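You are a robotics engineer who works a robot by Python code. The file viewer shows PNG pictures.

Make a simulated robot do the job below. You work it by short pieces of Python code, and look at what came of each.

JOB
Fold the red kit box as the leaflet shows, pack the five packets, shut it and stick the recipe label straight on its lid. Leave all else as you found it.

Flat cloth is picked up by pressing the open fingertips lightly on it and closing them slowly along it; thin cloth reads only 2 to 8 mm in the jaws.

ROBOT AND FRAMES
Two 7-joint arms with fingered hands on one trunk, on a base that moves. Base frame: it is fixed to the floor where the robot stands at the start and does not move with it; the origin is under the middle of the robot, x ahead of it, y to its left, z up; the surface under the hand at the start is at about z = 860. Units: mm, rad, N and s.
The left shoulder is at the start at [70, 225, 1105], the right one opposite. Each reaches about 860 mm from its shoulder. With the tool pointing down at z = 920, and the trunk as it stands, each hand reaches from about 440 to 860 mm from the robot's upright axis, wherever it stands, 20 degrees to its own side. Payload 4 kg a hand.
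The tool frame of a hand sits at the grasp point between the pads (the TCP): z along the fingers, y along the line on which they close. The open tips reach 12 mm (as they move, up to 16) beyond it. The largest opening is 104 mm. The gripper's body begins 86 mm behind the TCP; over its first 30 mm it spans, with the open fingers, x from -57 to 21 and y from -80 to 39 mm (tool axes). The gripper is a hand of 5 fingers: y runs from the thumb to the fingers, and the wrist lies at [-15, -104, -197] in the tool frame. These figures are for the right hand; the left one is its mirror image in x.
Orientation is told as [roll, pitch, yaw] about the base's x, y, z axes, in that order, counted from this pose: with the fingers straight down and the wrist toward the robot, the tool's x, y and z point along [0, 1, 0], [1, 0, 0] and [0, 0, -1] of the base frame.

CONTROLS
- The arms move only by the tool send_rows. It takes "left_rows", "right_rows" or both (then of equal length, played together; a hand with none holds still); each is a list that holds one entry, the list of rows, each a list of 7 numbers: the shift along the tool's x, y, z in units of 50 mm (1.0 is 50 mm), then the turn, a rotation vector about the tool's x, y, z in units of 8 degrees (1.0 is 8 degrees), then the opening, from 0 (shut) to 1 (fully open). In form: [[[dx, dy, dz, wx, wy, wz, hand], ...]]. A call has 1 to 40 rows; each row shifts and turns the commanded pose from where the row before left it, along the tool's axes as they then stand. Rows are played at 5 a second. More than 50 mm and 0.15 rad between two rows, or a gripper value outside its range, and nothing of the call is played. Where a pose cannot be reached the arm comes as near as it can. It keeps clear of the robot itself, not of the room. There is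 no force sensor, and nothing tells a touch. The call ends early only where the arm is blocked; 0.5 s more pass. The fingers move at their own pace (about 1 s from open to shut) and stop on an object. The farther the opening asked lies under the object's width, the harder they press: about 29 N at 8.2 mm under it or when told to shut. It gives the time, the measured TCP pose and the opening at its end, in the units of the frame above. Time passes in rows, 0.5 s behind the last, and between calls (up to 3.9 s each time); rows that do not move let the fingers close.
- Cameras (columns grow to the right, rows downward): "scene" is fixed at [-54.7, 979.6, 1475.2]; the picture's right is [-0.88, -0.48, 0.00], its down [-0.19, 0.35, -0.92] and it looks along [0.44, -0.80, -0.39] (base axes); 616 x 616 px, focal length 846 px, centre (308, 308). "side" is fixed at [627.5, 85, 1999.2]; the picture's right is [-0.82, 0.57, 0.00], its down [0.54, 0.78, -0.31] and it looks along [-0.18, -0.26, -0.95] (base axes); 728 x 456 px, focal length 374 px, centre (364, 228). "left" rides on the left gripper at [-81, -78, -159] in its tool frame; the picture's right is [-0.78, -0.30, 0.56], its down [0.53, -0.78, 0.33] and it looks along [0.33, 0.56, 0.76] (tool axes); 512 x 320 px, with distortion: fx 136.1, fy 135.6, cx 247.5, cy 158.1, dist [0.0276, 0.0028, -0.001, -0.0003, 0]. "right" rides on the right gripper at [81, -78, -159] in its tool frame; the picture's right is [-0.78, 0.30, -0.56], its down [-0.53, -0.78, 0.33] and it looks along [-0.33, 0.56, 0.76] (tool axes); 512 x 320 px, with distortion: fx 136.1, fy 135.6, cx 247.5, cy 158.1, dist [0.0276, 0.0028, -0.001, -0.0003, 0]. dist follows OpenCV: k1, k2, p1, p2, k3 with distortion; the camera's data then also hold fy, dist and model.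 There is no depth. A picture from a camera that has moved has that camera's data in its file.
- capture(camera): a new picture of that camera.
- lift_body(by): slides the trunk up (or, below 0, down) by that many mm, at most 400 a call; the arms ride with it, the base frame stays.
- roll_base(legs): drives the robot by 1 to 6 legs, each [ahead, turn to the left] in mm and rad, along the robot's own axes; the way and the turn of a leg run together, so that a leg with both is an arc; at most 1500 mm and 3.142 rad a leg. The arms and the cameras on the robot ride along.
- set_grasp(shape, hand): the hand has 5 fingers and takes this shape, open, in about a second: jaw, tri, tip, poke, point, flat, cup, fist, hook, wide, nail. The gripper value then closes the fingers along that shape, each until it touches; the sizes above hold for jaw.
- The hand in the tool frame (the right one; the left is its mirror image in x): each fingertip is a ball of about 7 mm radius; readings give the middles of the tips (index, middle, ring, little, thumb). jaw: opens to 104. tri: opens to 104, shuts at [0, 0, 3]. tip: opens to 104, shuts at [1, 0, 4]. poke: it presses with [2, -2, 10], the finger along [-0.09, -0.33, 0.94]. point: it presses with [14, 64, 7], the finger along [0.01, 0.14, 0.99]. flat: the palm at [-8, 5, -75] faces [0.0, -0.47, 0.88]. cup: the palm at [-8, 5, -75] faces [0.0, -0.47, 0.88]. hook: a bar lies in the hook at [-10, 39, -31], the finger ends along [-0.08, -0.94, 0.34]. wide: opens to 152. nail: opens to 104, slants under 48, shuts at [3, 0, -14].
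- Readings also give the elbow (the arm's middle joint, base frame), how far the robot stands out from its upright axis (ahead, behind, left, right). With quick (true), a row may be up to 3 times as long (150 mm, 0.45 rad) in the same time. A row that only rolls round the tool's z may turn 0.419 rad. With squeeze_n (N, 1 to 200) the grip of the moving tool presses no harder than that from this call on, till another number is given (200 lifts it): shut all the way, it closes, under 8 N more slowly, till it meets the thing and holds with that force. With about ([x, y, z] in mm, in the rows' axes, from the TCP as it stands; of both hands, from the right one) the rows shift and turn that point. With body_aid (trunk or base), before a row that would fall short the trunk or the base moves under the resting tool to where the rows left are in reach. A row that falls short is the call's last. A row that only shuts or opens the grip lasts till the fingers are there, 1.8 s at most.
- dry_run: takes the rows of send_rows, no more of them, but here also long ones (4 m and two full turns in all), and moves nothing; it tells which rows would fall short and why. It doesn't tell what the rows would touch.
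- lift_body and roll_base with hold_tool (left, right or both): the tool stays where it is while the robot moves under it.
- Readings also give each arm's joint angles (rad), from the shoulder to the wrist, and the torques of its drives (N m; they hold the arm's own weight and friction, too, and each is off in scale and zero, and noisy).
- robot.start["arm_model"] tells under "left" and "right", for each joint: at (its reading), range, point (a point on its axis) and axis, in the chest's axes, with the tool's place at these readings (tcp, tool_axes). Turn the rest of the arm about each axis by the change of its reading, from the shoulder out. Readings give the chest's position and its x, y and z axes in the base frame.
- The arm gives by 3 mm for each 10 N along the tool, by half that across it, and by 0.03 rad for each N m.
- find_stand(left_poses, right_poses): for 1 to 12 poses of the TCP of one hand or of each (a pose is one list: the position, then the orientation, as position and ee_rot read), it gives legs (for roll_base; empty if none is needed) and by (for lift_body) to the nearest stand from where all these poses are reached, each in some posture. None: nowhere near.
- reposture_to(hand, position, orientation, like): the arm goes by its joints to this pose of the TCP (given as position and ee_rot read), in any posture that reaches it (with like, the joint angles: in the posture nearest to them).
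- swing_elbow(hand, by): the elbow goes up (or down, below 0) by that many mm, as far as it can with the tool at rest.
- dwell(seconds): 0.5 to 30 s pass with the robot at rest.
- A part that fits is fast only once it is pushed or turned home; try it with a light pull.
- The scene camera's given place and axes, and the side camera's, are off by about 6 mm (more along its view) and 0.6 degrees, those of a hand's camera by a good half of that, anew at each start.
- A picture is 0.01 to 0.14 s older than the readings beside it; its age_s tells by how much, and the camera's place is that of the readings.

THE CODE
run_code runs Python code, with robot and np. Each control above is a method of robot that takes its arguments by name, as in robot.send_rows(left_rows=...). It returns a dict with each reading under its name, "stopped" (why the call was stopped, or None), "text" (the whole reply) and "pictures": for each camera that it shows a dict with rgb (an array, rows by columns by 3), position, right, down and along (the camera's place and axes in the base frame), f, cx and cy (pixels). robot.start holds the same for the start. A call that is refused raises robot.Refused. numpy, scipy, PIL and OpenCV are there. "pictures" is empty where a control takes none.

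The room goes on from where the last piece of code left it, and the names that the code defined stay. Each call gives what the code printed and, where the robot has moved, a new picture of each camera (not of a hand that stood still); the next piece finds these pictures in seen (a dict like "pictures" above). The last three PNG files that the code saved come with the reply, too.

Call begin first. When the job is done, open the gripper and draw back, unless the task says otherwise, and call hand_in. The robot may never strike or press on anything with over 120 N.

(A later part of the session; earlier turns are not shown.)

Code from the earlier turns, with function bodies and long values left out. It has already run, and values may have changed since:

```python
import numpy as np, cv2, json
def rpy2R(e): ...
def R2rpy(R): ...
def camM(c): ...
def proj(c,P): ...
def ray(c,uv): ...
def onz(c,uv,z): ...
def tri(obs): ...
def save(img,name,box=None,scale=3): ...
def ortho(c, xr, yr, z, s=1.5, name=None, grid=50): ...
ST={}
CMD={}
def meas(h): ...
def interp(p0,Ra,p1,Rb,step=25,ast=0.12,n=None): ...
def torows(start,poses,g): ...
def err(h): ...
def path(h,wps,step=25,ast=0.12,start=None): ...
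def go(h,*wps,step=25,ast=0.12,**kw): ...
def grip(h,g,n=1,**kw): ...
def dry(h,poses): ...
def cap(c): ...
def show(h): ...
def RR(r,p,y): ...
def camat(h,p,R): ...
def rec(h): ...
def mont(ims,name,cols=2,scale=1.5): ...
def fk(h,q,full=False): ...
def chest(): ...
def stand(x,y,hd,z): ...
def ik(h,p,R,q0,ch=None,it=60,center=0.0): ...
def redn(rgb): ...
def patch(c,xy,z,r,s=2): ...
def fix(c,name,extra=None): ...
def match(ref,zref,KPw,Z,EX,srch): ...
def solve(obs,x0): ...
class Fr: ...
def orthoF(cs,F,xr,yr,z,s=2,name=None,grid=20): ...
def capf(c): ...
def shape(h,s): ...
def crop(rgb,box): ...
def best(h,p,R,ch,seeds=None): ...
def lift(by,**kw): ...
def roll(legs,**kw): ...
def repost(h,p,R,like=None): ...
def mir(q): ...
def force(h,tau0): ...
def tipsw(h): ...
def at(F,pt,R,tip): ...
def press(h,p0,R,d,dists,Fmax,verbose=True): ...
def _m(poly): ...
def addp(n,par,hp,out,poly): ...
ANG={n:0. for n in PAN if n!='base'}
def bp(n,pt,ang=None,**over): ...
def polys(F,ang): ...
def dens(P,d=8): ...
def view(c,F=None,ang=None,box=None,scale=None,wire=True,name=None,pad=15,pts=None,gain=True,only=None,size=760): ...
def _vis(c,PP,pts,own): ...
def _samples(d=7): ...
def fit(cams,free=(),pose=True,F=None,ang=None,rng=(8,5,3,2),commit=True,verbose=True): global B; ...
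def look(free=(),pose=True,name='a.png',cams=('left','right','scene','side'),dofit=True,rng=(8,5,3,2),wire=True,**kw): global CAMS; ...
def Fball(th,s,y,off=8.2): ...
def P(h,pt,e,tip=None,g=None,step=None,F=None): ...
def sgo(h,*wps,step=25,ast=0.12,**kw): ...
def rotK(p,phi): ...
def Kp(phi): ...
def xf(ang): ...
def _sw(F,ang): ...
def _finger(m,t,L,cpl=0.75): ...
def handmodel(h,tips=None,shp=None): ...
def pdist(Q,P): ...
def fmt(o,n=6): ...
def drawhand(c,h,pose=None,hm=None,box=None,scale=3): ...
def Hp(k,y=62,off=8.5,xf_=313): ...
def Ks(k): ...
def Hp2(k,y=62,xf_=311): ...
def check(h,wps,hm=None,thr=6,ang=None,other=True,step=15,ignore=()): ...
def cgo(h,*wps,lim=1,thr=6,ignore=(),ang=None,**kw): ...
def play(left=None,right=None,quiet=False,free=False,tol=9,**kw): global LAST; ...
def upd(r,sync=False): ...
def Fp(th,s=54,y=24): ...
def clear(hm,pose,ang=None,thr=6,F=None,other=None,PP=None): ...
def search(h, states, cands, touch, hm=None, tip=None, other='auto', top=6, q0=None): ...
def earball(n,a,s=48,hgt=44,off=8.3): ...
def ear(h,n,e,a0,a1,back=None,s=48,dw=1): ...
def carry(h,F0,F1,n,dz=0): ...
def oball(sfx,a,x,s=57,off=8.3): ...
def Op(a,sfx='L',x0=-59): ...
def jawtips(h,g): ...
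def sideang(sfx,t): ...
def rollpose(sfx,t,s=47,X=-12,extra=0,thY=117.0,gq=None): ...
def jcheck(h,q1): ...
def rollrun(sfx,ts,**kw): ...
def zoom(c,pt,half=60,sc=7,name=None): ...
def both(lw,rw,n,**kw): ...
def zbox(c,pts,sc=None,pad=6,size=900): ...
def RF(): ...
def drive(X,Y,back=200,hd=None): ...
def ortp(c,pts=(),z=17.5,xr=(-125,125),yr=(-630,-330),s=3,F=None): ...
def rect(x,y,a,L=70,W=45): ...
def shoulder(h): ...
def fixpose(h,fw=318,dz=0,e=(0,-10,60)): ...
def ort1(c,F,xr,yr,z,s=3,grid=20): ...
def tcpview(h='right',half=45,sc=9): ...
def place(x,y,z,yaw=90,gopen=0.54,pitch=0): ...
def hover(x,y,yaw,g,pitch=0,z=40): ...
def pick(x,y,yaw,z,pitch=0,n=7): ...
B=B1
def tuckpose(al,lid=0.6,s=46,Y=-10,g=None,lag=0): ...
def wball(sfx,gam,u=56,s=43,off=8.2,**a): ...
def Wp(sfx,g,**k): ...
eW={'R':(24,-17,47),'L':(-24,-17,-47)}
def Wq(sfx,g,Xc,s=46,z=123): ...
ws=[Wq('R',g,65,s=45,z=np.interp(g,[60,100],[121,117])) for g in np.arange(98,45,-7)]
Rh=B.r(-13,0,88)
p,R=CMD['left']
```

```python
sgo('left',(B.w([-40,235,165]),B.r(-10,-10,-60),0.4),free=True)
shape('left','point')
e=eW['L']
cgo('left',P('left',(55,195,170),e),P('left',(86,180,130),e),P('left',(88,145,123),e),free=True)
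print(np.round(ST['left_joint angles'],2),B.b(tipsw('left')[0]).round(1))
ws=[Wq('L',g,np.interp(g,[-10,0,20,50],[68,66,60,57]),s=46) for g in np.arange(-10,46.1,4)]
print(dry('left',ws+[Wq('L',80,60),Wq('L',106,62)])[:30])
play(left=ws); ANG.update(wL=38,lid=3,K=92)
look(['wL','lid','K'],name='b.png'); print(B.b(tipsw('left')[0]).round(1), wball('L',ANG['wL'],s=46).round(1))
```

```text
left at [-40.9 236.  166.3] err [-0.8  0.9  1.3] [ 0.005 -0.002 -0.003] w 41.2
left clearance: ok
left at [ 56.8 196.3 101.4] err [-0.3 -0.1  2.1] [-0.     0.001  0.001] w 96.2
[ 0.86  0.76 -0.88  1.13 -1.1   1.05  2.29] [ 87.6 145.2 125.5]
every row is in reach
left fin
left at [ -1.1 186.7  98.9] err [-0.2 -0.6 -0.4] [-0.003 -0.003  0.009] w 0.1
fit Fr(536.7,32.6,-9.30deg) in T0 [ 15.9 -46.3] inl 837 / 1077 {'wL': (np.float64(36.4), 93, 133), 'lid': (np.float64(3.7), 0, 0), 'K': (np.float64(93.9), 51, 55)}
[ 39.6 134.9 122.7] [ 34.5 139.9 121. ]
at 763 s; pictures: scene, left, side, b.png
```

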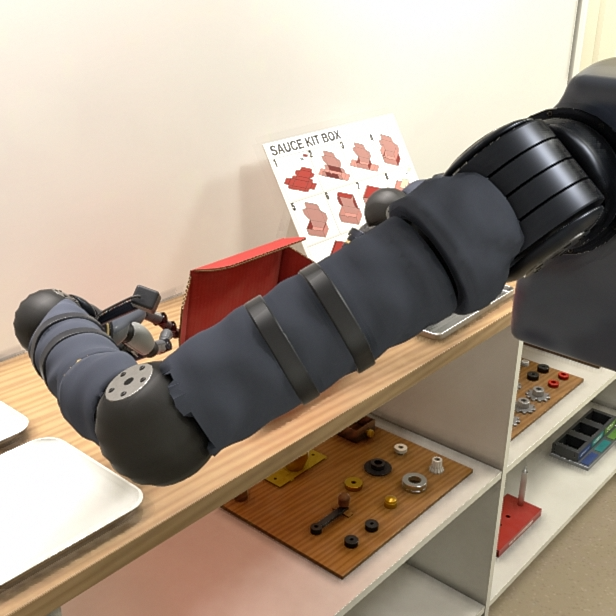

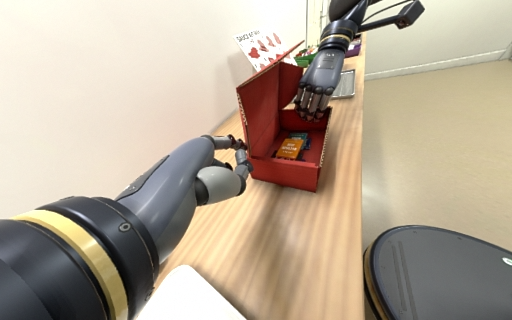

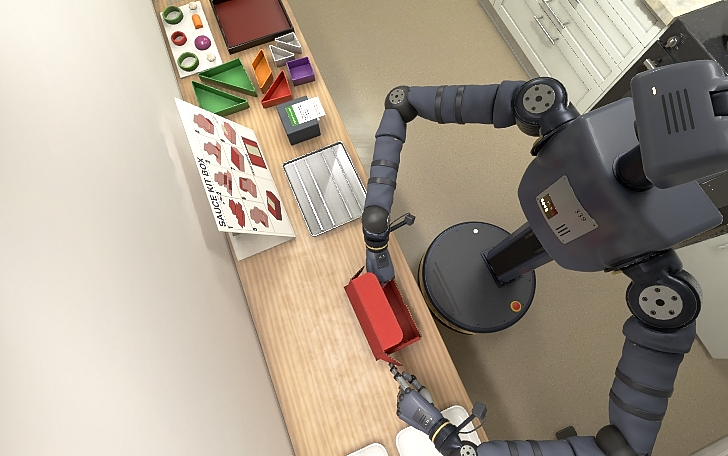

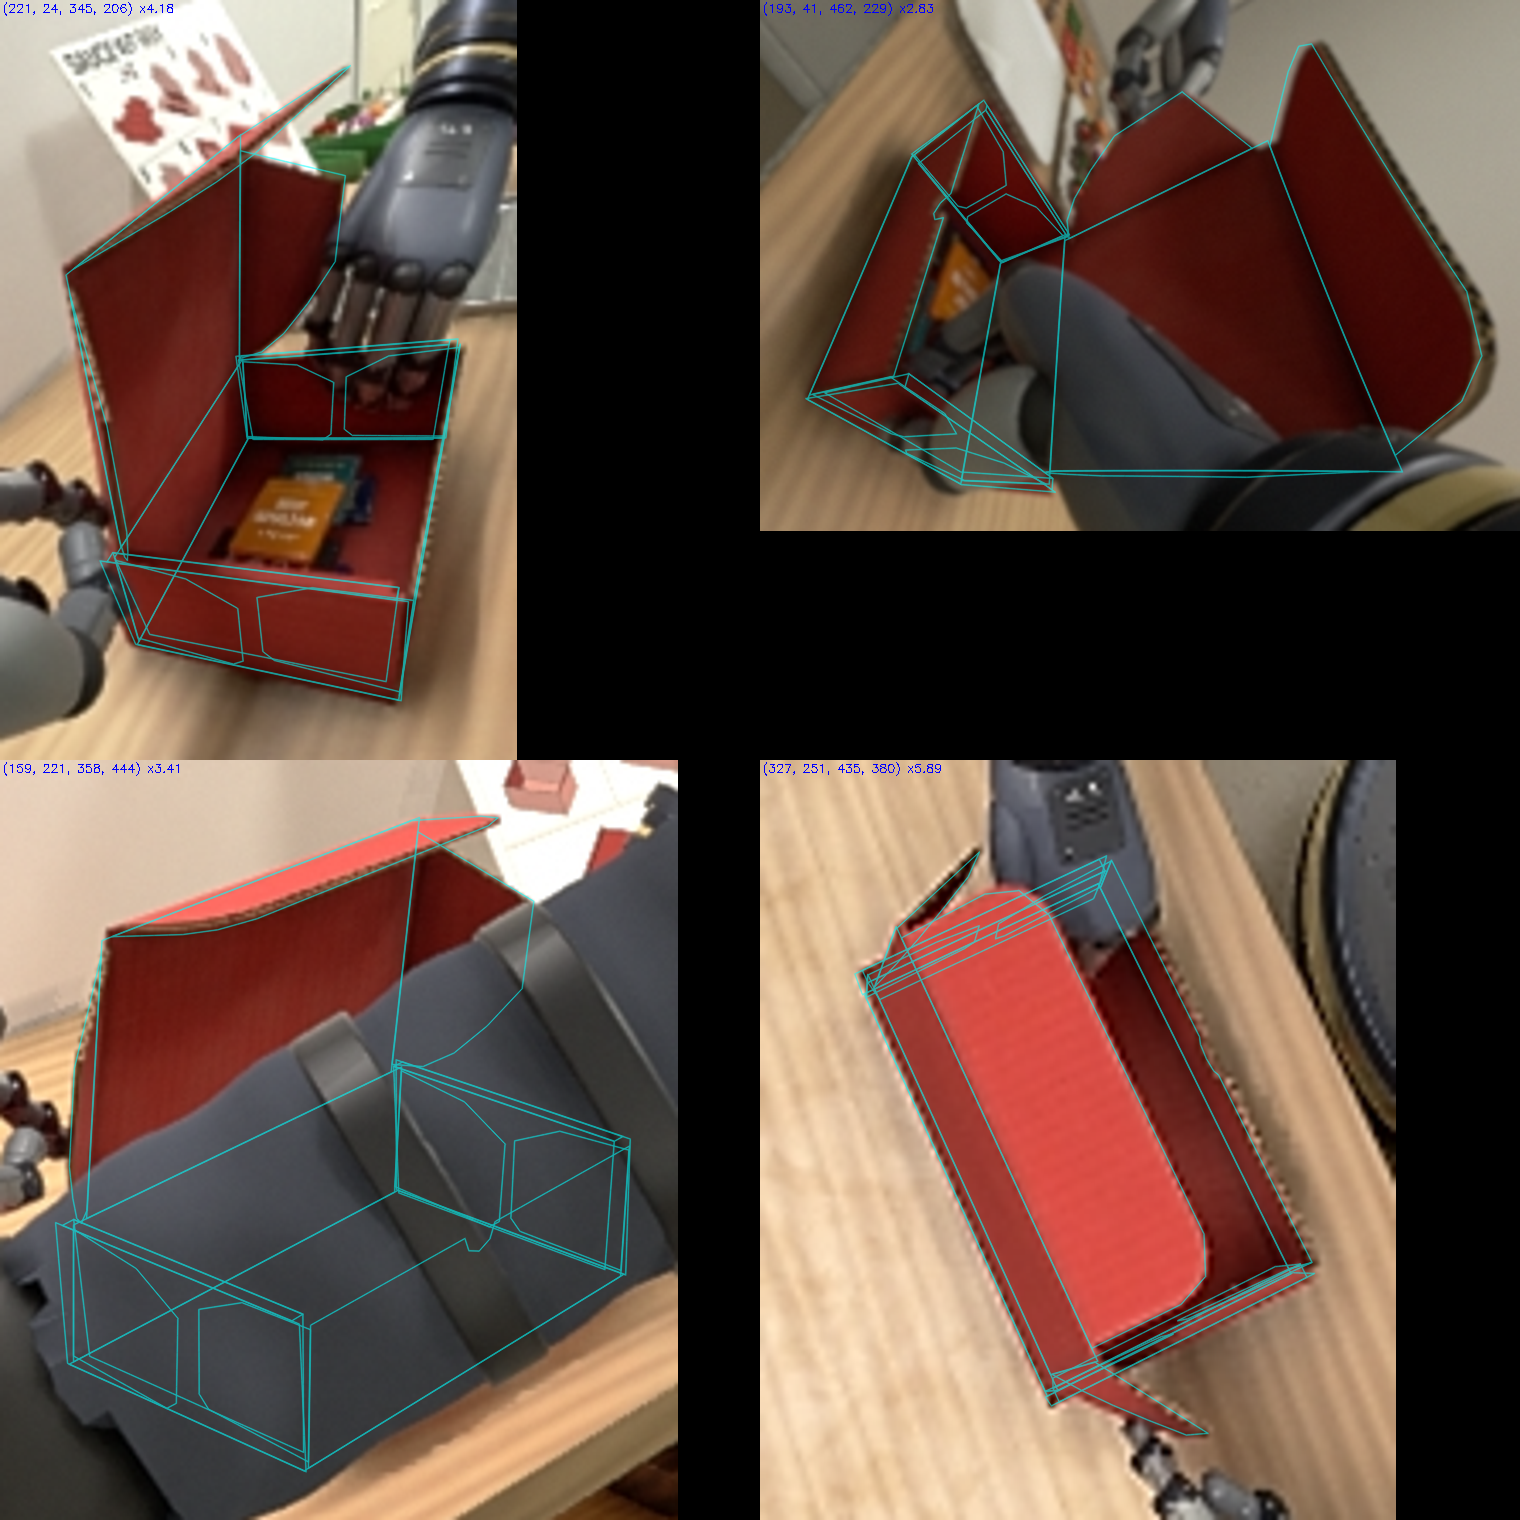

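```python
ws=[Wq('L',g,np.interp(g,[40,60,100],[57,58,62]),s=45,z=np.interp(g,[45,100],[122,117])) for g in np.arange(44,104.1,4)]
play(left=ws); ANG.update(wL=99,lid=1,K=92)
look(['wL','lid','K'],name='a.png'); print(B.b(tipsw('left')[0]).round(1), wball('L',ANG['wL'],s=46).round(1))
ws=[Wq('L',g,64,s=45,z=np.interp(g,[60,100],[121,117])) for g in np.arange(98,45,-7)]
play(left=ws)
go('left',P('left',(35,180,140),eW['L']),free=True); ANG.update(wL=68,lid=1,K=92)
look(['wL','wR','lid','K','tuck'],name='b.png')
```

```text
left at [-15.3 144.2  93. ] err [-0.8 -2.2 -0.3] [-0.006  0.001  0.001] w 96.0
fit Fr(535.3,31.8,-9.58deg) in T0 [ 14.7 -47.3] inl 899 / 1068 {'wL': (np.float64(107.2), 90, 113), 'lid': (np.float64(-0.1), 0, 0), 'K': (np.float64(92.7), 52, 57)}
[ 15.4  95.2 115.9] [ 15.1  92.3 122.2]
left at [  4.6 184.   98.1] err [ 0.1 -1.   0.8] [-0.004 -0.002 -0.003] w 96.0
left at [  2.9 230.4 114.6] err [-1.2 -0.9 -1.7] [-0.005 -0.004 -0.003] w 96.0
fit Fr(537.5,31.0,-10.32deg) in T0 [ 17.  -47.7] inl 906 / 1090 {'wL': (np.float64(67.3), 110, 141), 'wR': (np.float64(72.5), 86, 92), 'lid': (np.float64(2.6), 0, 0), 'K': (np.float64(89.7), 25, 27), 'tuck': (np.float64(66.0), 189, 211)}
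at 770 s; pictures: scene, left, side, a.png, b.png
```

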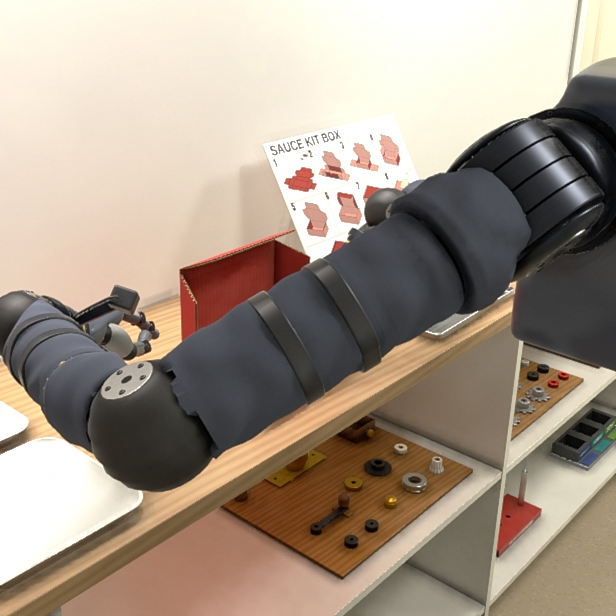

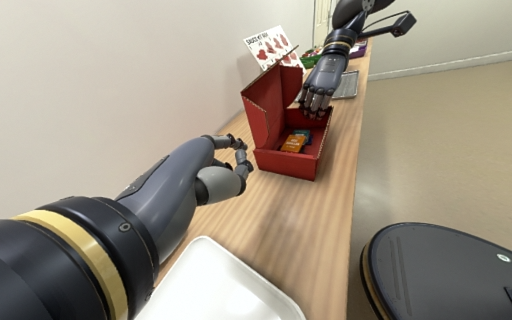

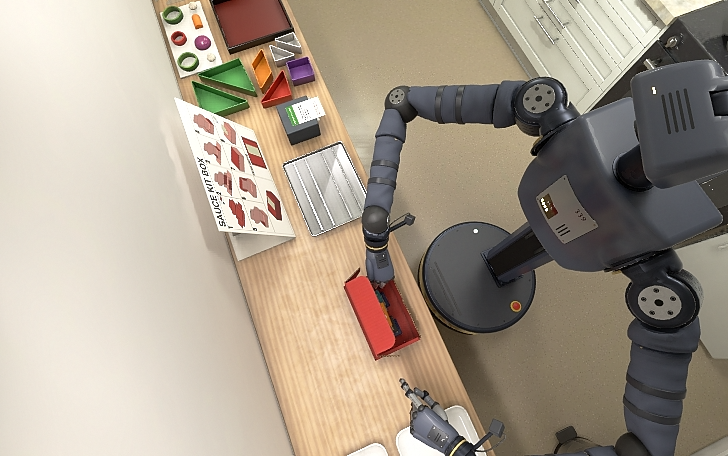

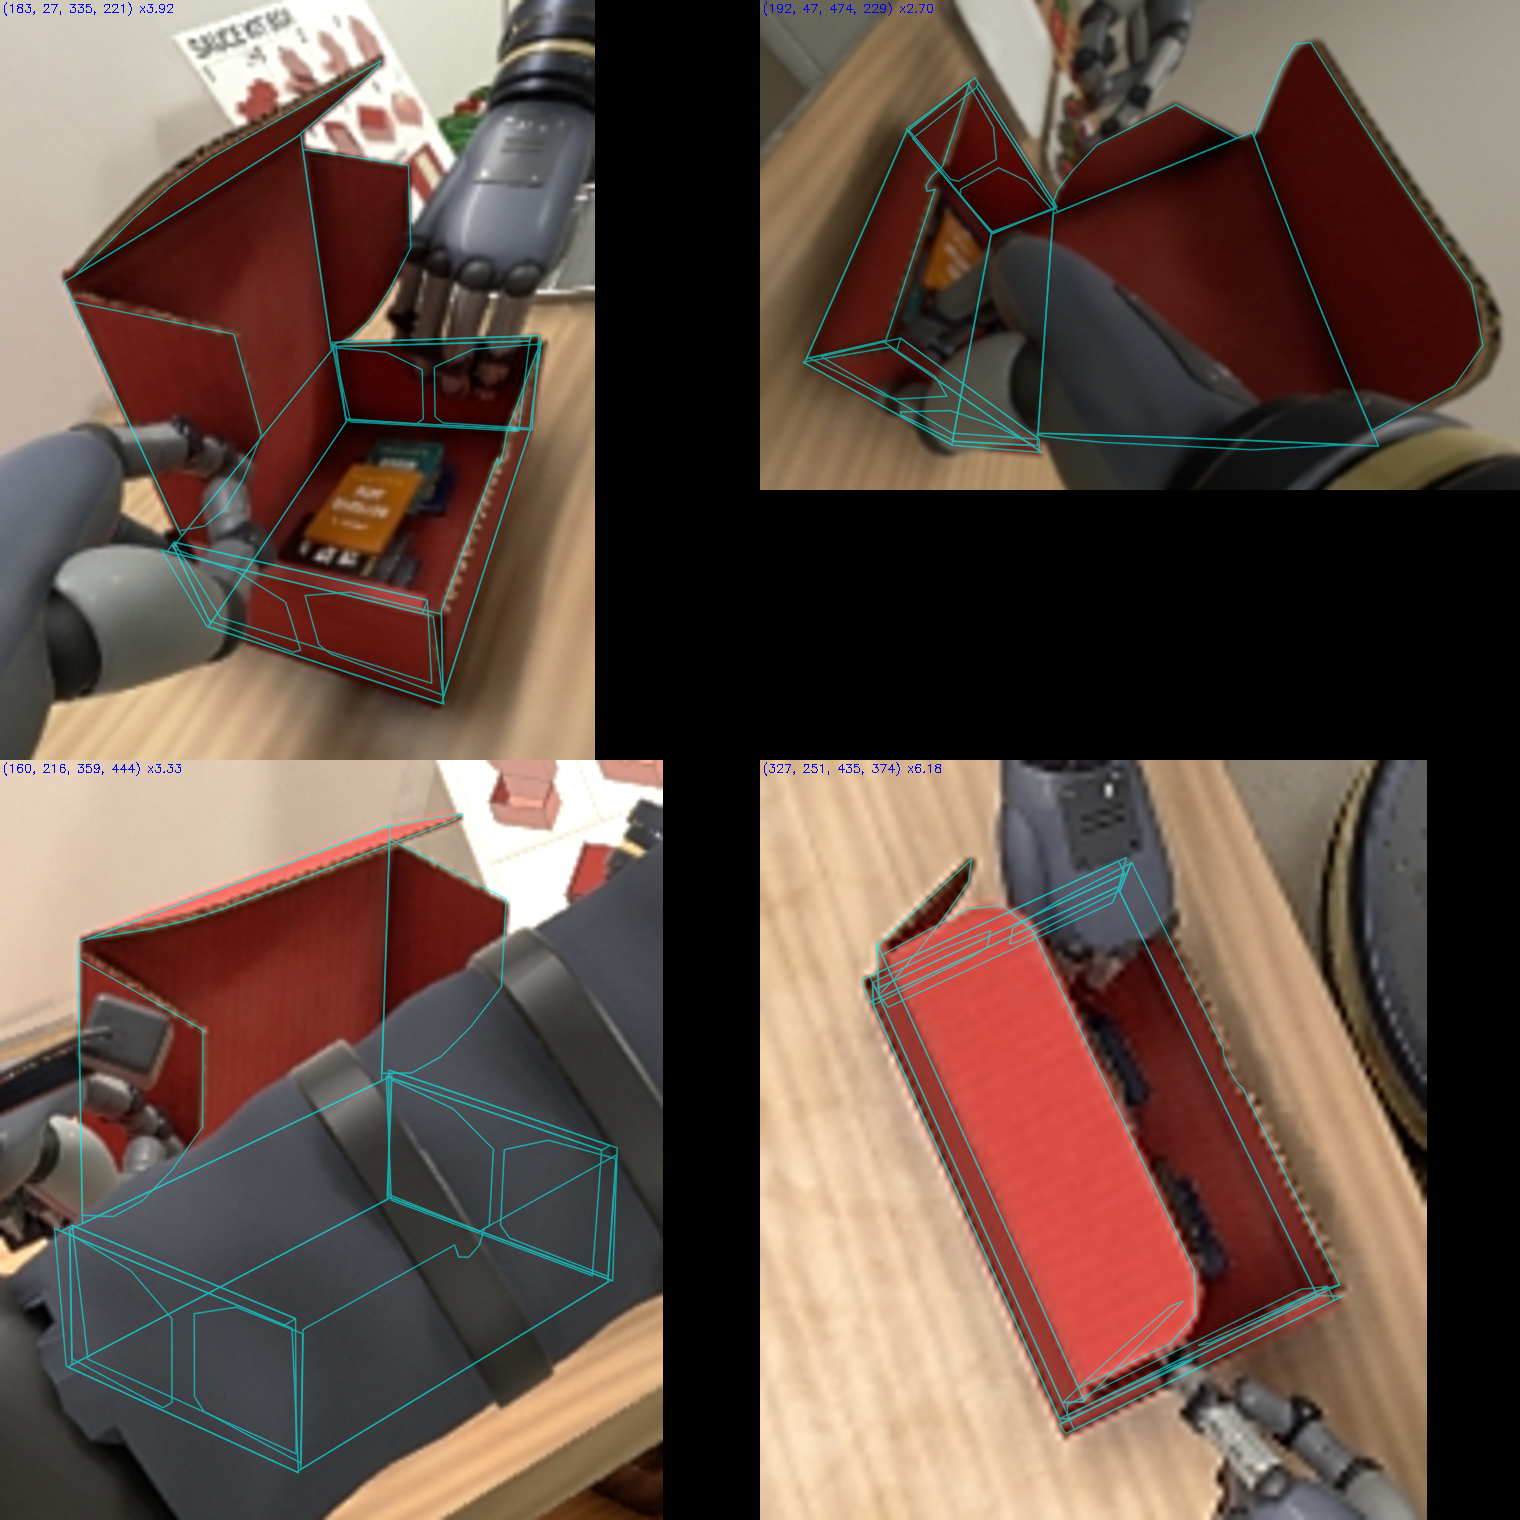

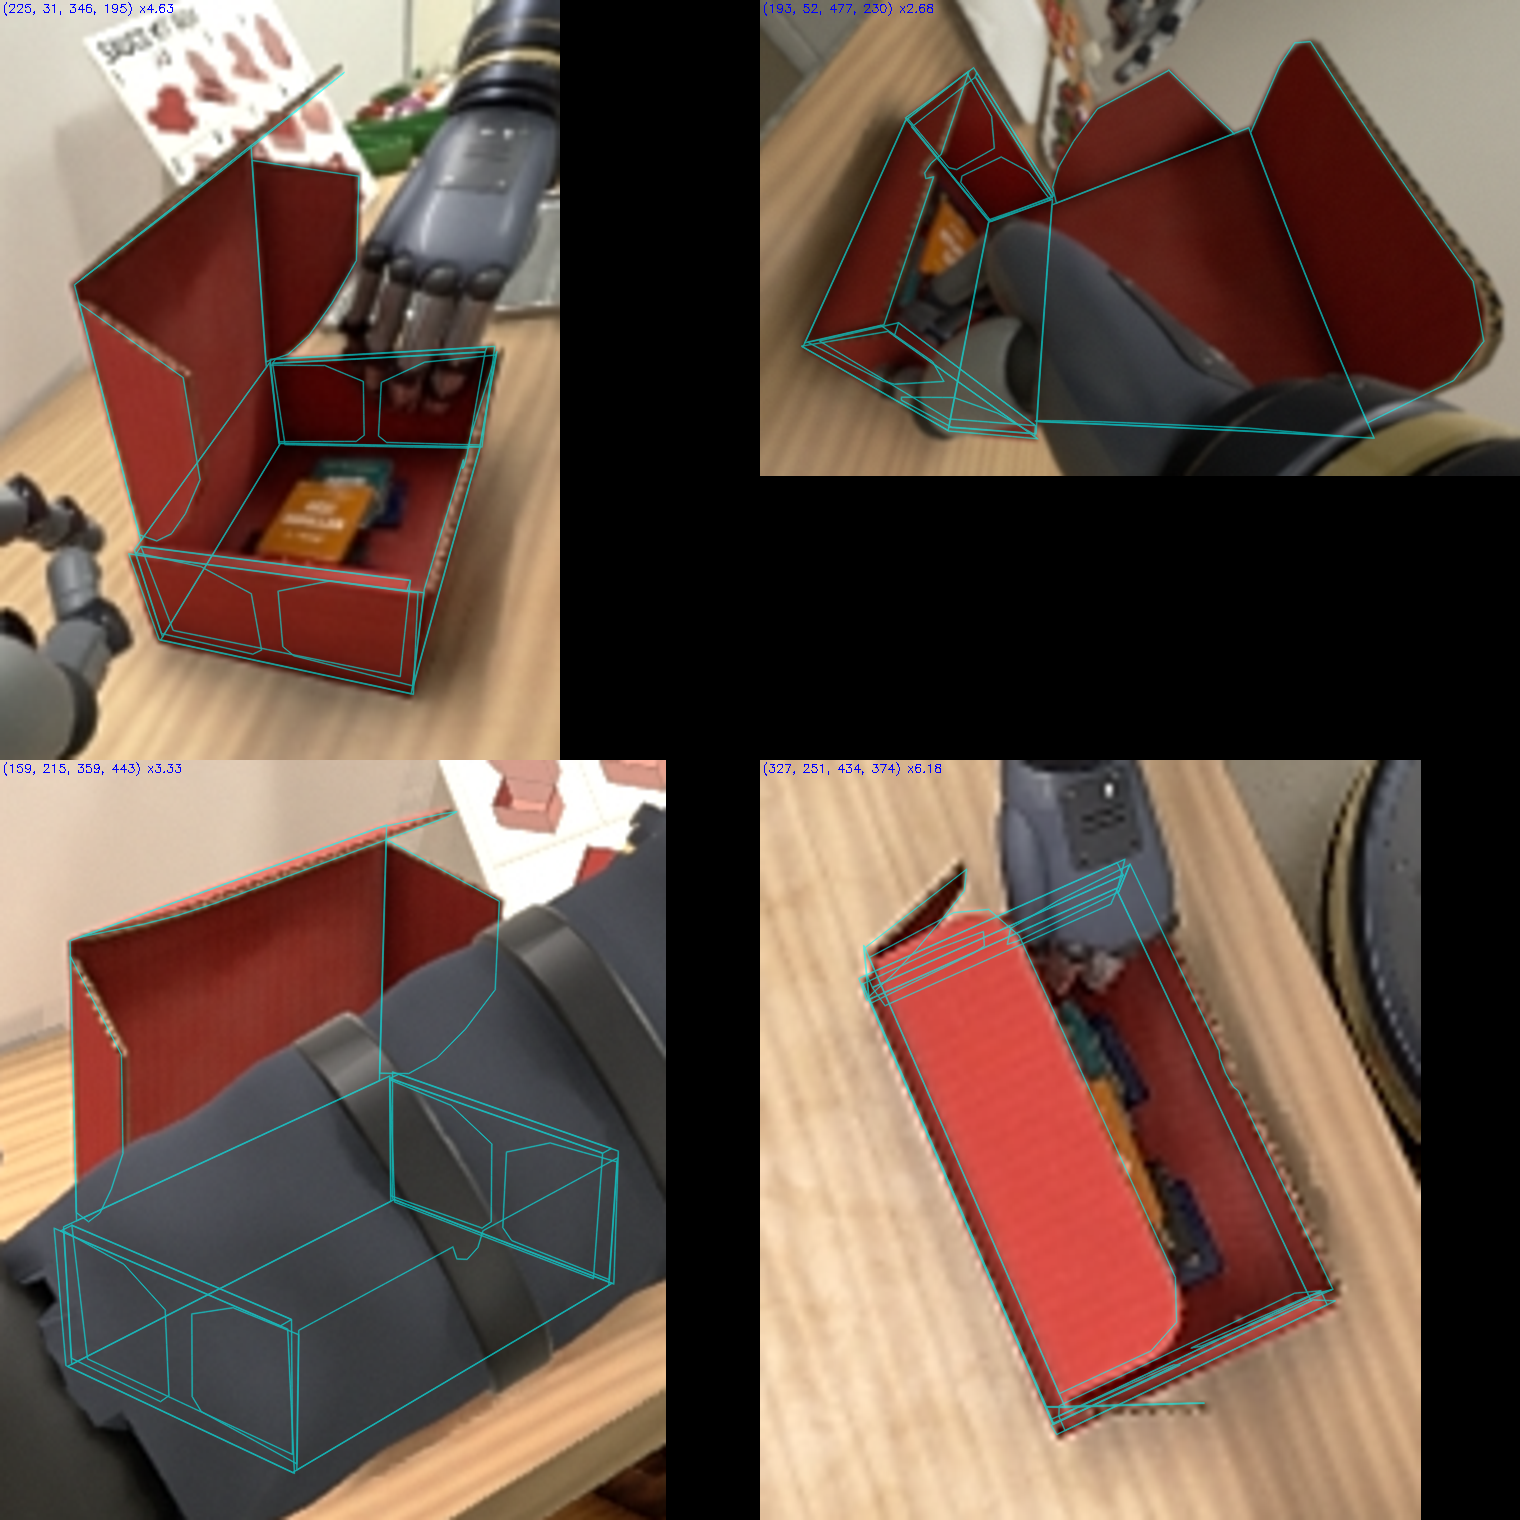

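```python
p,R=CMD['right']
go('right',(p+[0,0,6],R,0.0),tol=15); grip('right',0.35,3)
p,R=CMD['right']
cgo('right',(B.w([-45,-106,88]),R,0.35),(B.w([-58,-125,115]),R,0.35),(B.w([-30,-230,170]),B.r(0,-10,60),0.35),free=True,lim=-2)
sgo('left',(B.w([-30,230,170]),B.r(0,-10,-60),1.0),free=True)
for h in ('left','right'): shape(h,'tip')
both((*CMD['left'],0.36),(*CMD['right'],0.36),4,squeeze_n=200)
for h in ('left','right'):
    p,R=meas(h); print(h,[(R.T@(t-p)).round(1).tolist() for t in tipsw(h)],np.round(ST[h+'_joint angles'],2))
look(['wL','wR','lid','K','tuck'],name='b.png'); look(['F','oL','oR'],name='b.png')
```

```text
right at [-35.6 -99.5  43.9] err [1.3 1.1 0.9] [-0.001  0.001  0.001] w 0.0
right at [-35.6 -99.4  43.8] err [1.4 1.1 0.8] [ 0.001  0.001 -0.001] w 36.5
right clearance: ok
right at [ -28.2 -231.2  174. ] err [ 1.7 -1.2  4. ] [-0.004 -0.002  0.002] w 36.5
left at [-29.6 228.8 169.3] err [ 0.3 -1.2 -0.7] [-0.002  0.001  0.002] w 96.0
left at [-31.  229.9 169.4] err [-1.   0.1 -0.5] [-0.001 -0.     0.002] w 36.8
right at [ -28.7 -230.9  173. ] err [ 0.9 -0.6  2.1] [-0.003 -0.001  0.002] w 35.2
left [[-0.0, 25.6, 3.7], [9.4, -4.4, -47.8], [25.4, -7.6, -55.0], [36.0, -8.1, -62.1], [-0.4, -25.9, 2.7]] [ 0.82  1.2  -0.9   1.86 -1.4   0.88  2.55]
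right [[-0.3, 25.8, 4.6], [-9.1, -4.2, -47.5], [-24.7, -6.4, -56.3], [-37.2, -8.9, -62.4], [0.1, -27.6, 3.4]] [ 1.18  1.14 -1.3   1.83  1.8  -0.79 -0.57]
fit Fr(539.2,31.4,-11.88deg) in T0 [ 18.5 -47. ] inl 1059 / 1225 {'wL': (np.float64(70.5), 98, 119), 'wR': (np.float64(69.2), 108, 117), 'lid': (np.float64(3.0), 0, 0), 'K': (np.float64(89.4), 39, 46), 'tuck': (np.float64(65.9), 163, 190)}
fit Fr(539.1,31.4,-11.81deg) in T0 [ 18.5 -47. ] inl 1048 / 1245 {'F': (np.float64(88.2), 191, 205), 'oL': (np.float64(90.2), 71, 74), 'oR': (np.float64(91.9), 64, 66)}
at 782 s; pictures: scene, right, left, side, b.png
```

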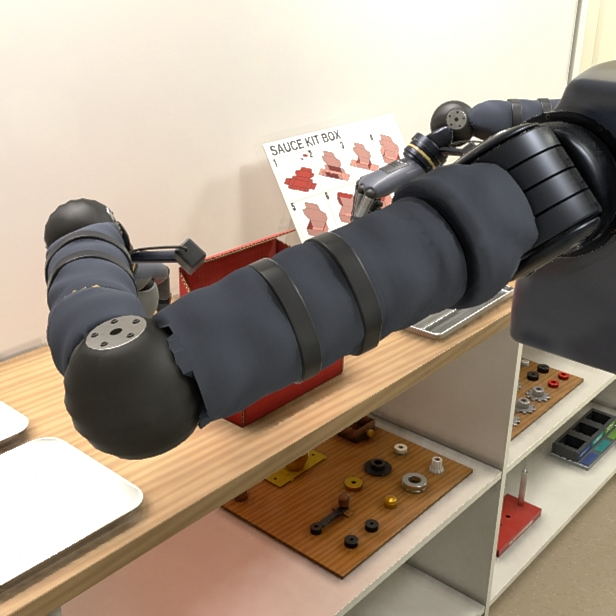

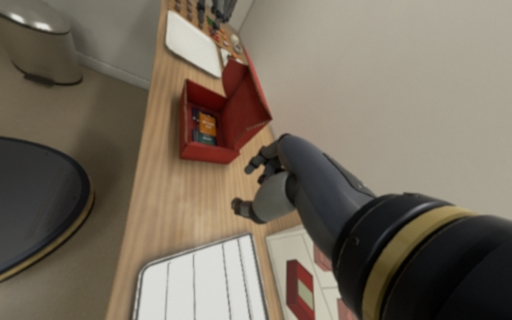

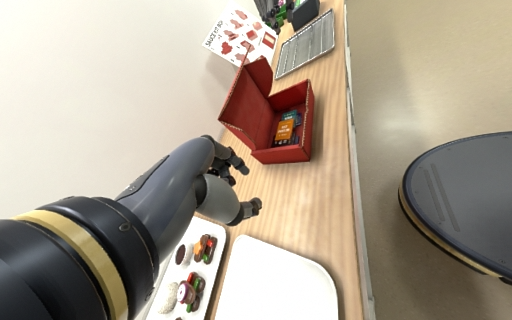

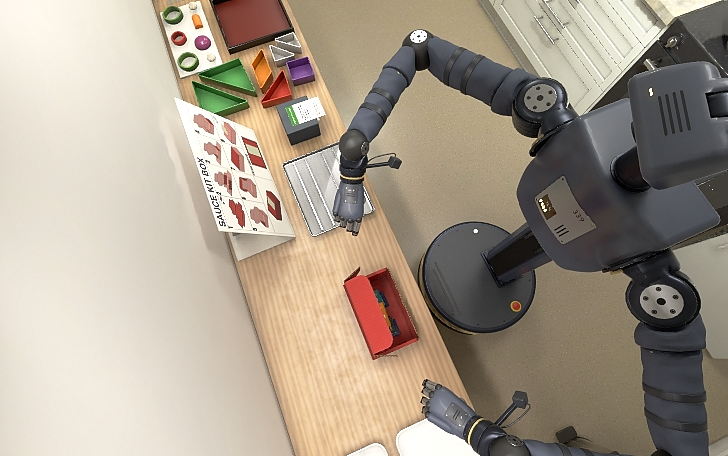

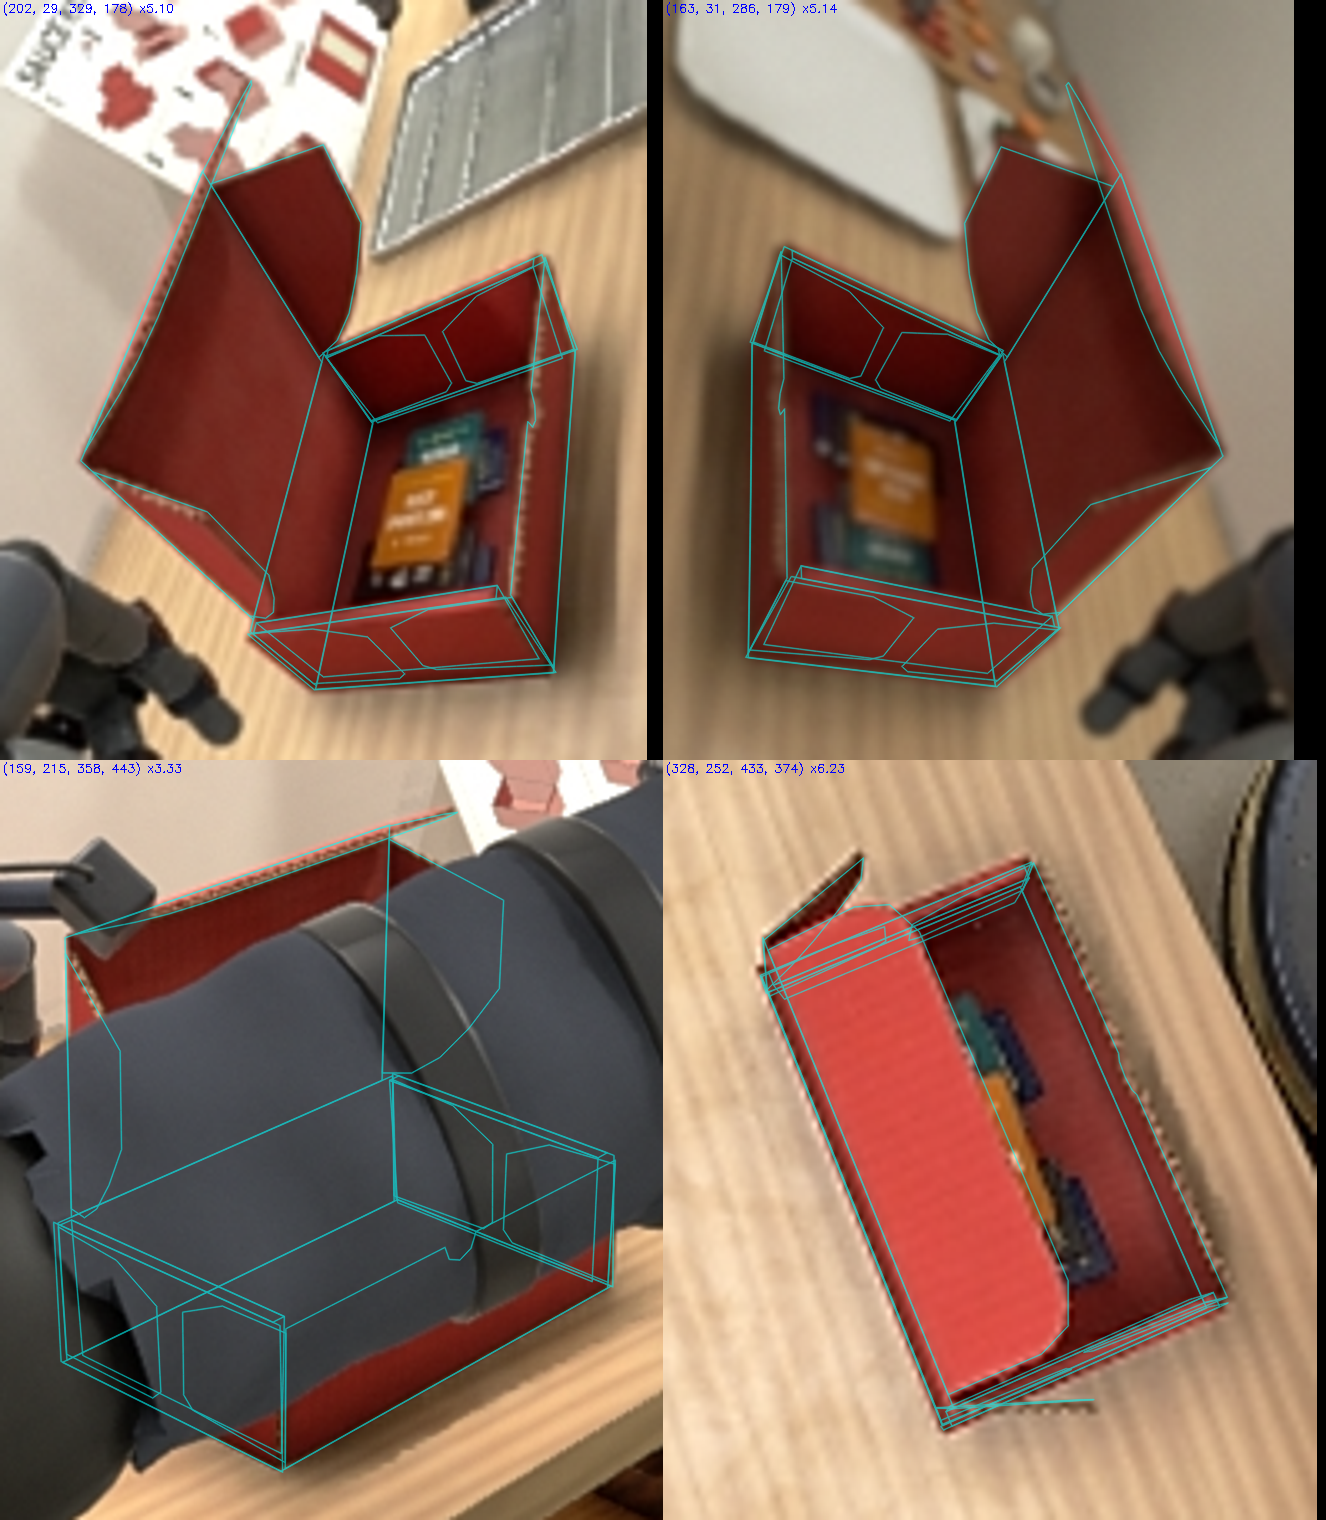

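```python
ANG.update(oL=89,oR=90)
def lidfr(th,Xh=None,zh=68.2):
    Xh=(67+67*np.cos(np.radians(ANG['K']))) if Xh is None else Xh; t=np.radians(th)
    return np.array([Xh,0,zh]),np.array([-np.sin(t),0,np.cos(t)]),np.array([np.cos(t),0,np.sin(t)])
def corner(sfx,th,dy=0,dn=0,du=0,phi=25,st=27,u=98,g=0.36,gam=95,Xh=None,thr=None):
    sg=1 if sfx=='L' else -1; H,eu,en=lidfr(th,Xh); ey=np.array([0,sg,0.])   # ey outward
    D=15+104*g+0.6; a=np.radians(gam)
    Tn=-st*np.sin(a)+8.2*np.cos(a); Ty=98+st*np.cos(a)+8.2*np.sin(a)
    In=8.2; Iy=Ty-np.sqrt(D**2-(In-Tn)**2)
    T=H+eu*(u+du)+en*(Tn+dn)+ey*(Ty+dy); I=H+eu*(u+du)+en*(In+dn)+ey*(Iy+dy)
    _,eu2,en2=lidfr(th if thr is None else thr,Xh)
    y=(I-T)/np.linalg.norm(I-T); b=np.cross(eu,y); b=b if b@en<0 else -b
    z=-eu*np.cos(np.radians(phi))+b*np.sin(np.radians(phi)); R=np.stack([np.cross(y,z),y,z],1)
    return (B.w((T+I)/2-3.5*z+0.4*y),B.R@R,g),T,I
HM={h:handmodel(h) for h in ('left','right')}
for phi in (0,15,30,45):
  for u in (90,100):
    out=[]
    for th in (2.5,25,48):
        w,T,I=corner('R',th,phi=phi,u=u)
        cl=[c for c in clear(HM['right'],w,dict(lid=th-(ANG['K']-90),wR=95,wL=95),15) if not (c[1]=='th3' and c[2]=='wR') and not (c[1]=='idx3' and c[2]=='lid')]
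        out.append(cl[:3])
    w0=corner('R',2.5,phi=phi,u=u)[0]
    print(phi,u,out[0],out[2],'wrist',B.b(w0[0]+w0[1]@np.array([-15,-104,-197])).round(0),'cam',B.b(w0[0]+w0[1]@np.array([81,-78,-159])).round(0),B.b(w[0]+w[1]@np.array([81,-78,-159])).round(0))
print(T.round(1),I.round(1))
```

```text
0 90 [(-8.3, 'mid2', 'lid'), (-8.3, 'mid3', 'lid'), (-6.8, 'mid3', 'tuck')] [(-8.5, 'mid2', 'lid'), (-8.5, 'mid3', 'lid'), (-6.8, 'mid3', 'tuck')] wrist [ -13. -171.  355.] cam [-65. -87. 315.] [-201.  -87.  147.]
0 100 [(-3.9, 'mid2', 'tuck'), (-3.9, 'mid3', 'tuck'), (-3.7, 'mid2', 'lid')] [(-3.9, 'mid2', 'tuck'), (-3.9, 'mid3', 'tuck'), (-3.6, 'mid2', 'lid')] wrist [ -14. -171.  365.] cam [-65. -87. 325.] [-209.  -87.  153.]
15 90 [(-3.0, 'mid3', 'lid'), (-1.8, 'mid2', 'lid'), (-1.3, 'mid3', 'tuck')] [(-3.1, 'mid3', 'lid'), (-1.9, 'mid2', 'lid'), (-1.4, 'mid3', 'tuck')] wrist [  25. -205.  346.] cam [ -33. -117.  332.] [-191. -117.  181.]
15 100 [(-1.5, 'mid2', 'lid'), (-1.5, 'mid2', 'tuck'), (-1.5, 'mid3', 'lid')] [(-1.7, 'mid2', 'lid'), (-1.7, 'mid2', 'tuck'), (-1.7, 'mid3', 'lid')] wrist [  24. -205.  356.] cam [ -33. -117.  342.] [-198. -117.  188.]
30 90 [(3.9, 'mid2', 'lid'), (3.9, 'mid2', 'wR'), (3.9, 'mid3', 'lid')] [(3.8, 'mid2', 'lid'), (3.8, 'mid2', 'wR'), (3.8, 'mid3', 'lid')] wrist [  60. -237.  324.] cam [   2. -149.  337.] [-170. -149.  210.]
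30 100 [(3.9, 'mid2', 'lid'), (3.9, 'mid3', 'lid'), (4.3, 'mid2', 'wR')] [(3.8, 'mid2', 'lid'), (3.8, 'mid3', 'lid'), (4.1, 'mid2', 'wR')] wrist [  60. -237.  334.] cam [   2. -149.  347.] [-177. -149.  216.]
45 90 [(8.6, 'mid2', 'lid'), (8.6, 'mid2', 'wR'), (8.6, 'mid3', 'lid')] [(8.5, 'mid2', 'lid'), (8.5, 'mid2', 'wR'), (8.5, 'mid3', 'lid')] wrist [  91. -264.  291.] cam [  37. -180.  329.] [-140. -180.  229.]
45 100 [(8.6, 'mid2', 'lid'), (8.6, 'mid2', 'wR'), (8.6, 'mid3', 'lid')] [(8.5, 'mid2', 'lid'), (8.5, 'mid2', 'wR'), (8.5, 'mid3', 'lid')] wrist [  90. -264.  301.] cam [  36. -180.  339.] [-148. -180.  236.]
[ -25.1 -103.8  114.6] [ -1.1 -64.7 141.2]
at 782 s; pictures: none, as the robot has not moved
```

```python
def corner(sfx,th,dy=0,dn=0,du=0,phi=15,st=27,u=98,g=0.36,gam=95,Xh=None):
    sg=1 if sfx=='L' else -1; h='left' if sg>0 else 'right'; H,eu,en=lidfr(th,Xh); ey=np.array([0,sg,0.])
    tp=jawtips(h,g); v=tp[0]-tp[4]; D=np.linalg.norm(v); a=np.radians(gam)
    Tn=-st*np.sin(a)+8.2*np.cos(a); Ty=98+st*np.cos(a)+8.2*np.sin(a)
    In=8.2; Iy=Ty-np.sqrt(D**2-(In-Tn)**2)
    T=H+eu*(u+du)+en*(Tn+dn)+ey*(Ty+dy); I=H+eu*(u+du)+en*(In+dn)+ey*(Iy+dy)
    y=(I-T)/D; b=np.cross(eu,y); b=b if b@en<0 else -b
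    z=-eu*np.cos(np.radians(phi))+b*np.sin(np.radians(phi)); Rw=np.stack([np.cross(y,z),y,z],1)
    yt=v/D; zt=np.array([0,0,1.])-yt*yt[2]; zt/=np.linalg.norm(zt); Rt=np.stack([np.cross(yt,zt),yt,zt],1)
    R=Rw@Rt.T
    return (B.w(T-R@tp[4]),B.R@R,g),T,I
HM={h:handmodel(h,jawtips(h,0.36),'jaw') for h in ('left','right')}
for phi in (0,10,20,30):
  for u in (92,102):
    out=[]
    for th in (2.5,48):
        w,T,I=corner('R',th,phi=phi,u=u)
        cl=[c for c in clear(HM['right'],w,dict(lid=th-(ANG['K']-90),wR=95,wL=95),15) if not (c[1]=='th3' and c[2]=='wR') and not (c[1]=='idx3' and c[2]=='lid')]
        out.append(cl[:5])
    w0=corner('R',2.5,phi=phi,u=u)[0]
    print(phi,u,out[0],'wrist',B.b(w0[0]+w0[1]@np.array([-15,-104,-197])).round(0),'cam',B.b(w0[0]+w0[1]@np.array([81,-78,-159])).round(0))
for sfx,h in (('R','right'),('L','left')):
    ws=[corner(sfx,2.5,dy=25,dn=12,du=40)[0],corner(sfx,2.5,dy=20,dn=8)[0]]+[corner(sfx,t)[0] for t in (2.5,25,50)]
    print(h,dry(h,path(h,ws,50,0.15))[:200])
```

```text
0 92 [(0.5, 'th1', 'tuck'), (1.9, 'th2', 'wR'), (4.2, 'th2', 'tuck'), (5.2, 'idx2', 'lid'), (7.8, 'idx2', 'tuck')] wrist [ -26. -168.  354.] cam [-65. -77. 315.]
0 102 [(3.7, 'th1', 'tuck'), (4.2, 'th2', 'tuck'), (4.3, 'th2', 'wR'), (5.2, 'idx2', 'lid'), (6.7, 'idx2', 'tuck')] wrist [ -26. -168.  364.] cam [-65. -77. 325.]
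10 92 [(4.0, 'th2', 'wR'), (7.2, 'idx2', 'lid'), (8.1, 'th1', 'tuck'), (10.4, 'th2', 'tuck'), (11.0, 'mid3', 'lid')] wrist [  -1. -192.  351.] cam [-44. -97. 329.]
10 102 [(5.6, 'th2', 'wR'), (7.2, 'idx2', 'lid'), (9.2, 'th2', 'tuck'), (9.8, 'idx2', 'tuck'), (10.2, 'th1', 'tuck')] wrist [  -1. -192.  361.] cam [-45. -97. 339.]
20 92 [(6.0, 'th2', 'wR'), (9.1, 'idx2', 'lid'), (10.4, 'mid3', 'lid'), (14.6, 'th1', 'tuck')] wrist [  24. -215.  343.] cam [ -22. -119.  337.]
20 102 [(6.9, 'th2', 'wR'), (9.1, 'idx2', 'lid'), (10.4, 'mid3', 'lid'), (12.7, 'idx2', 'tuck'), (13.5, 'idx3', 'tuck')] wrist [  23. -215.  353.] cam [ -23. -119.  347.]
30 92 [(7.9, 'th2', 'wR'), (9.5, 'mid3', 'lid'), (10.9, 'idx2', 'lid')] wrist [  46. -236.  328.] cam [   1. -141.  340.]
30 102 [(8.2, 'th2', 'wR'), (9.5, 'mid3', 'lid'), (10.9, 'idx2', 'lid')] wrist [  46. -236.  338.] cam [   0. -141.  350.]
right every row is in reach
right fingertips at the last pose, as now bent (base frame): [[527.0, -38.0, 1000.0], [479.0, -64.0, 1024.0], [478.0, -80.0, 1033.0], [478.0, -92.0, 1040.0], [493.0, -66.0, 970.0
left every row is in reach
left fingertips at the last pose, as now bent (base frame): [[554.0, 99.0, 999.0], [520.0, 143.0, 1023.0], [526.0, 158.0, 1032.0], [530.0, 167.0, 1040.0], [535.0, 138.0, 969.0]]
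at 782 s; pictures: scene, side
```

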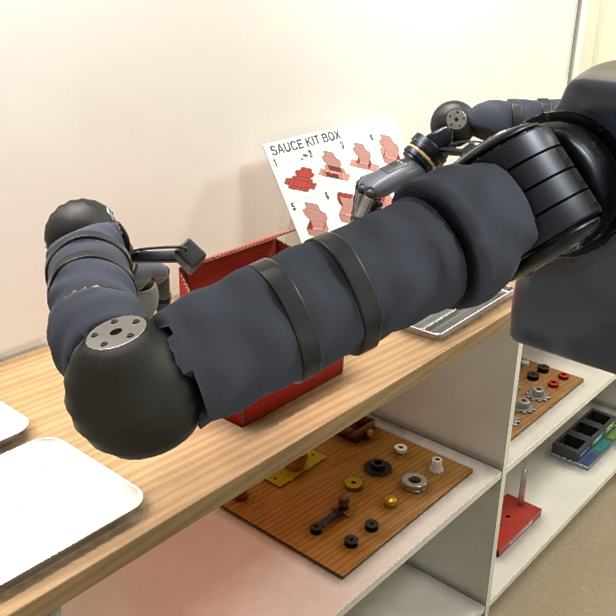

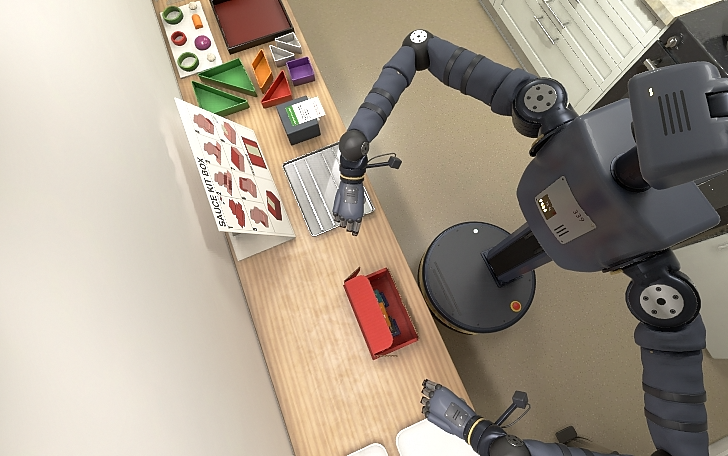

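```python
for h in ('left','right'): shape(h,'jaw')
both((*CMD['left'],0.36),(*CMD['right'],0.36),4)
th0=ANG['K']-90+ANG['lid']
for sfx,h in (('R','right'),('L','left')):
    cgo(h,corner(sfx,th0,dy=85,dn=10,du=30)[0],corner(sfx,th0,dy=45,dn=10,du=5)[0],free=True)
    cgo(h,corner(sfx,th0,dy=22,dn=7)[0],free=True,step=10)
    print(np.round(ST[h+'_joint angles'],2),[B.b(t).round(1) for t in np.array(tipsw(h))[[0,4]]],[x.round(1) for x in corner(sfx,th0,dy=22,dn=7)[:0:-1]])
look(['lid'],name='b.png')
```

```text
left at [-38.3 228.2 169.1] err [-0.9  0.  -0.8] [-0.001 -0.     0.002] w 38.1
right at [ -24.2 -232.3  173. ] err [ 0.9 -0.6  2.1] [-0.003 -0.001  0.002] w 38.8
right clearance: ok
right at [  65.9 -132.3  174.9] err [-0.4  0.4  1.3] [ 0.003  0.004 -0.003] w 38.8
right clearance: ok
right at [  64.  -108.6  170.3] err [0.5 1.1 1.8] [ 0.003  0.004 -0.003] w 38.8
[ 1.32  0.66 -1.4   1.48  1.53 -0.88  0.13] [array([ 78.8, -87.7, 168.5]), array([  43.8, -124.6,  167.4])] [array([ 78.8, -88.3, 166.8]), array([  43. , -125.8,  165.2])]
left clearance: ok
left at [ 67.8 131.5 171.5] err [ 1.5 -1.2 -2.1] [-0.     0.002  0.   ] w 38.1
left clearance: ok
left at [ 61.9 109.  166.7] err [-1.6 -0.7 -1.8] [-0.     0.002  0.001] w 38.1
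[ 0.8   0.41 -0.44  1.48 -2.1   1.44  3.01] [array([ 77.3,  88. , 165. ]), array([ 42.2, 124.7, 162.6])] [array([ 78.8,  88.3, 166.8]), array([ 43. , 125.8, 165.2])]
fit Fr(538.8,31.1,-11.95deg) in T0 [ 18.3 -47.4] inl 969 / 1133 {'lid': (np.float64(2.0), 0, 0)}
at 792 s; pictures: scene, right, left, side, b.png
```

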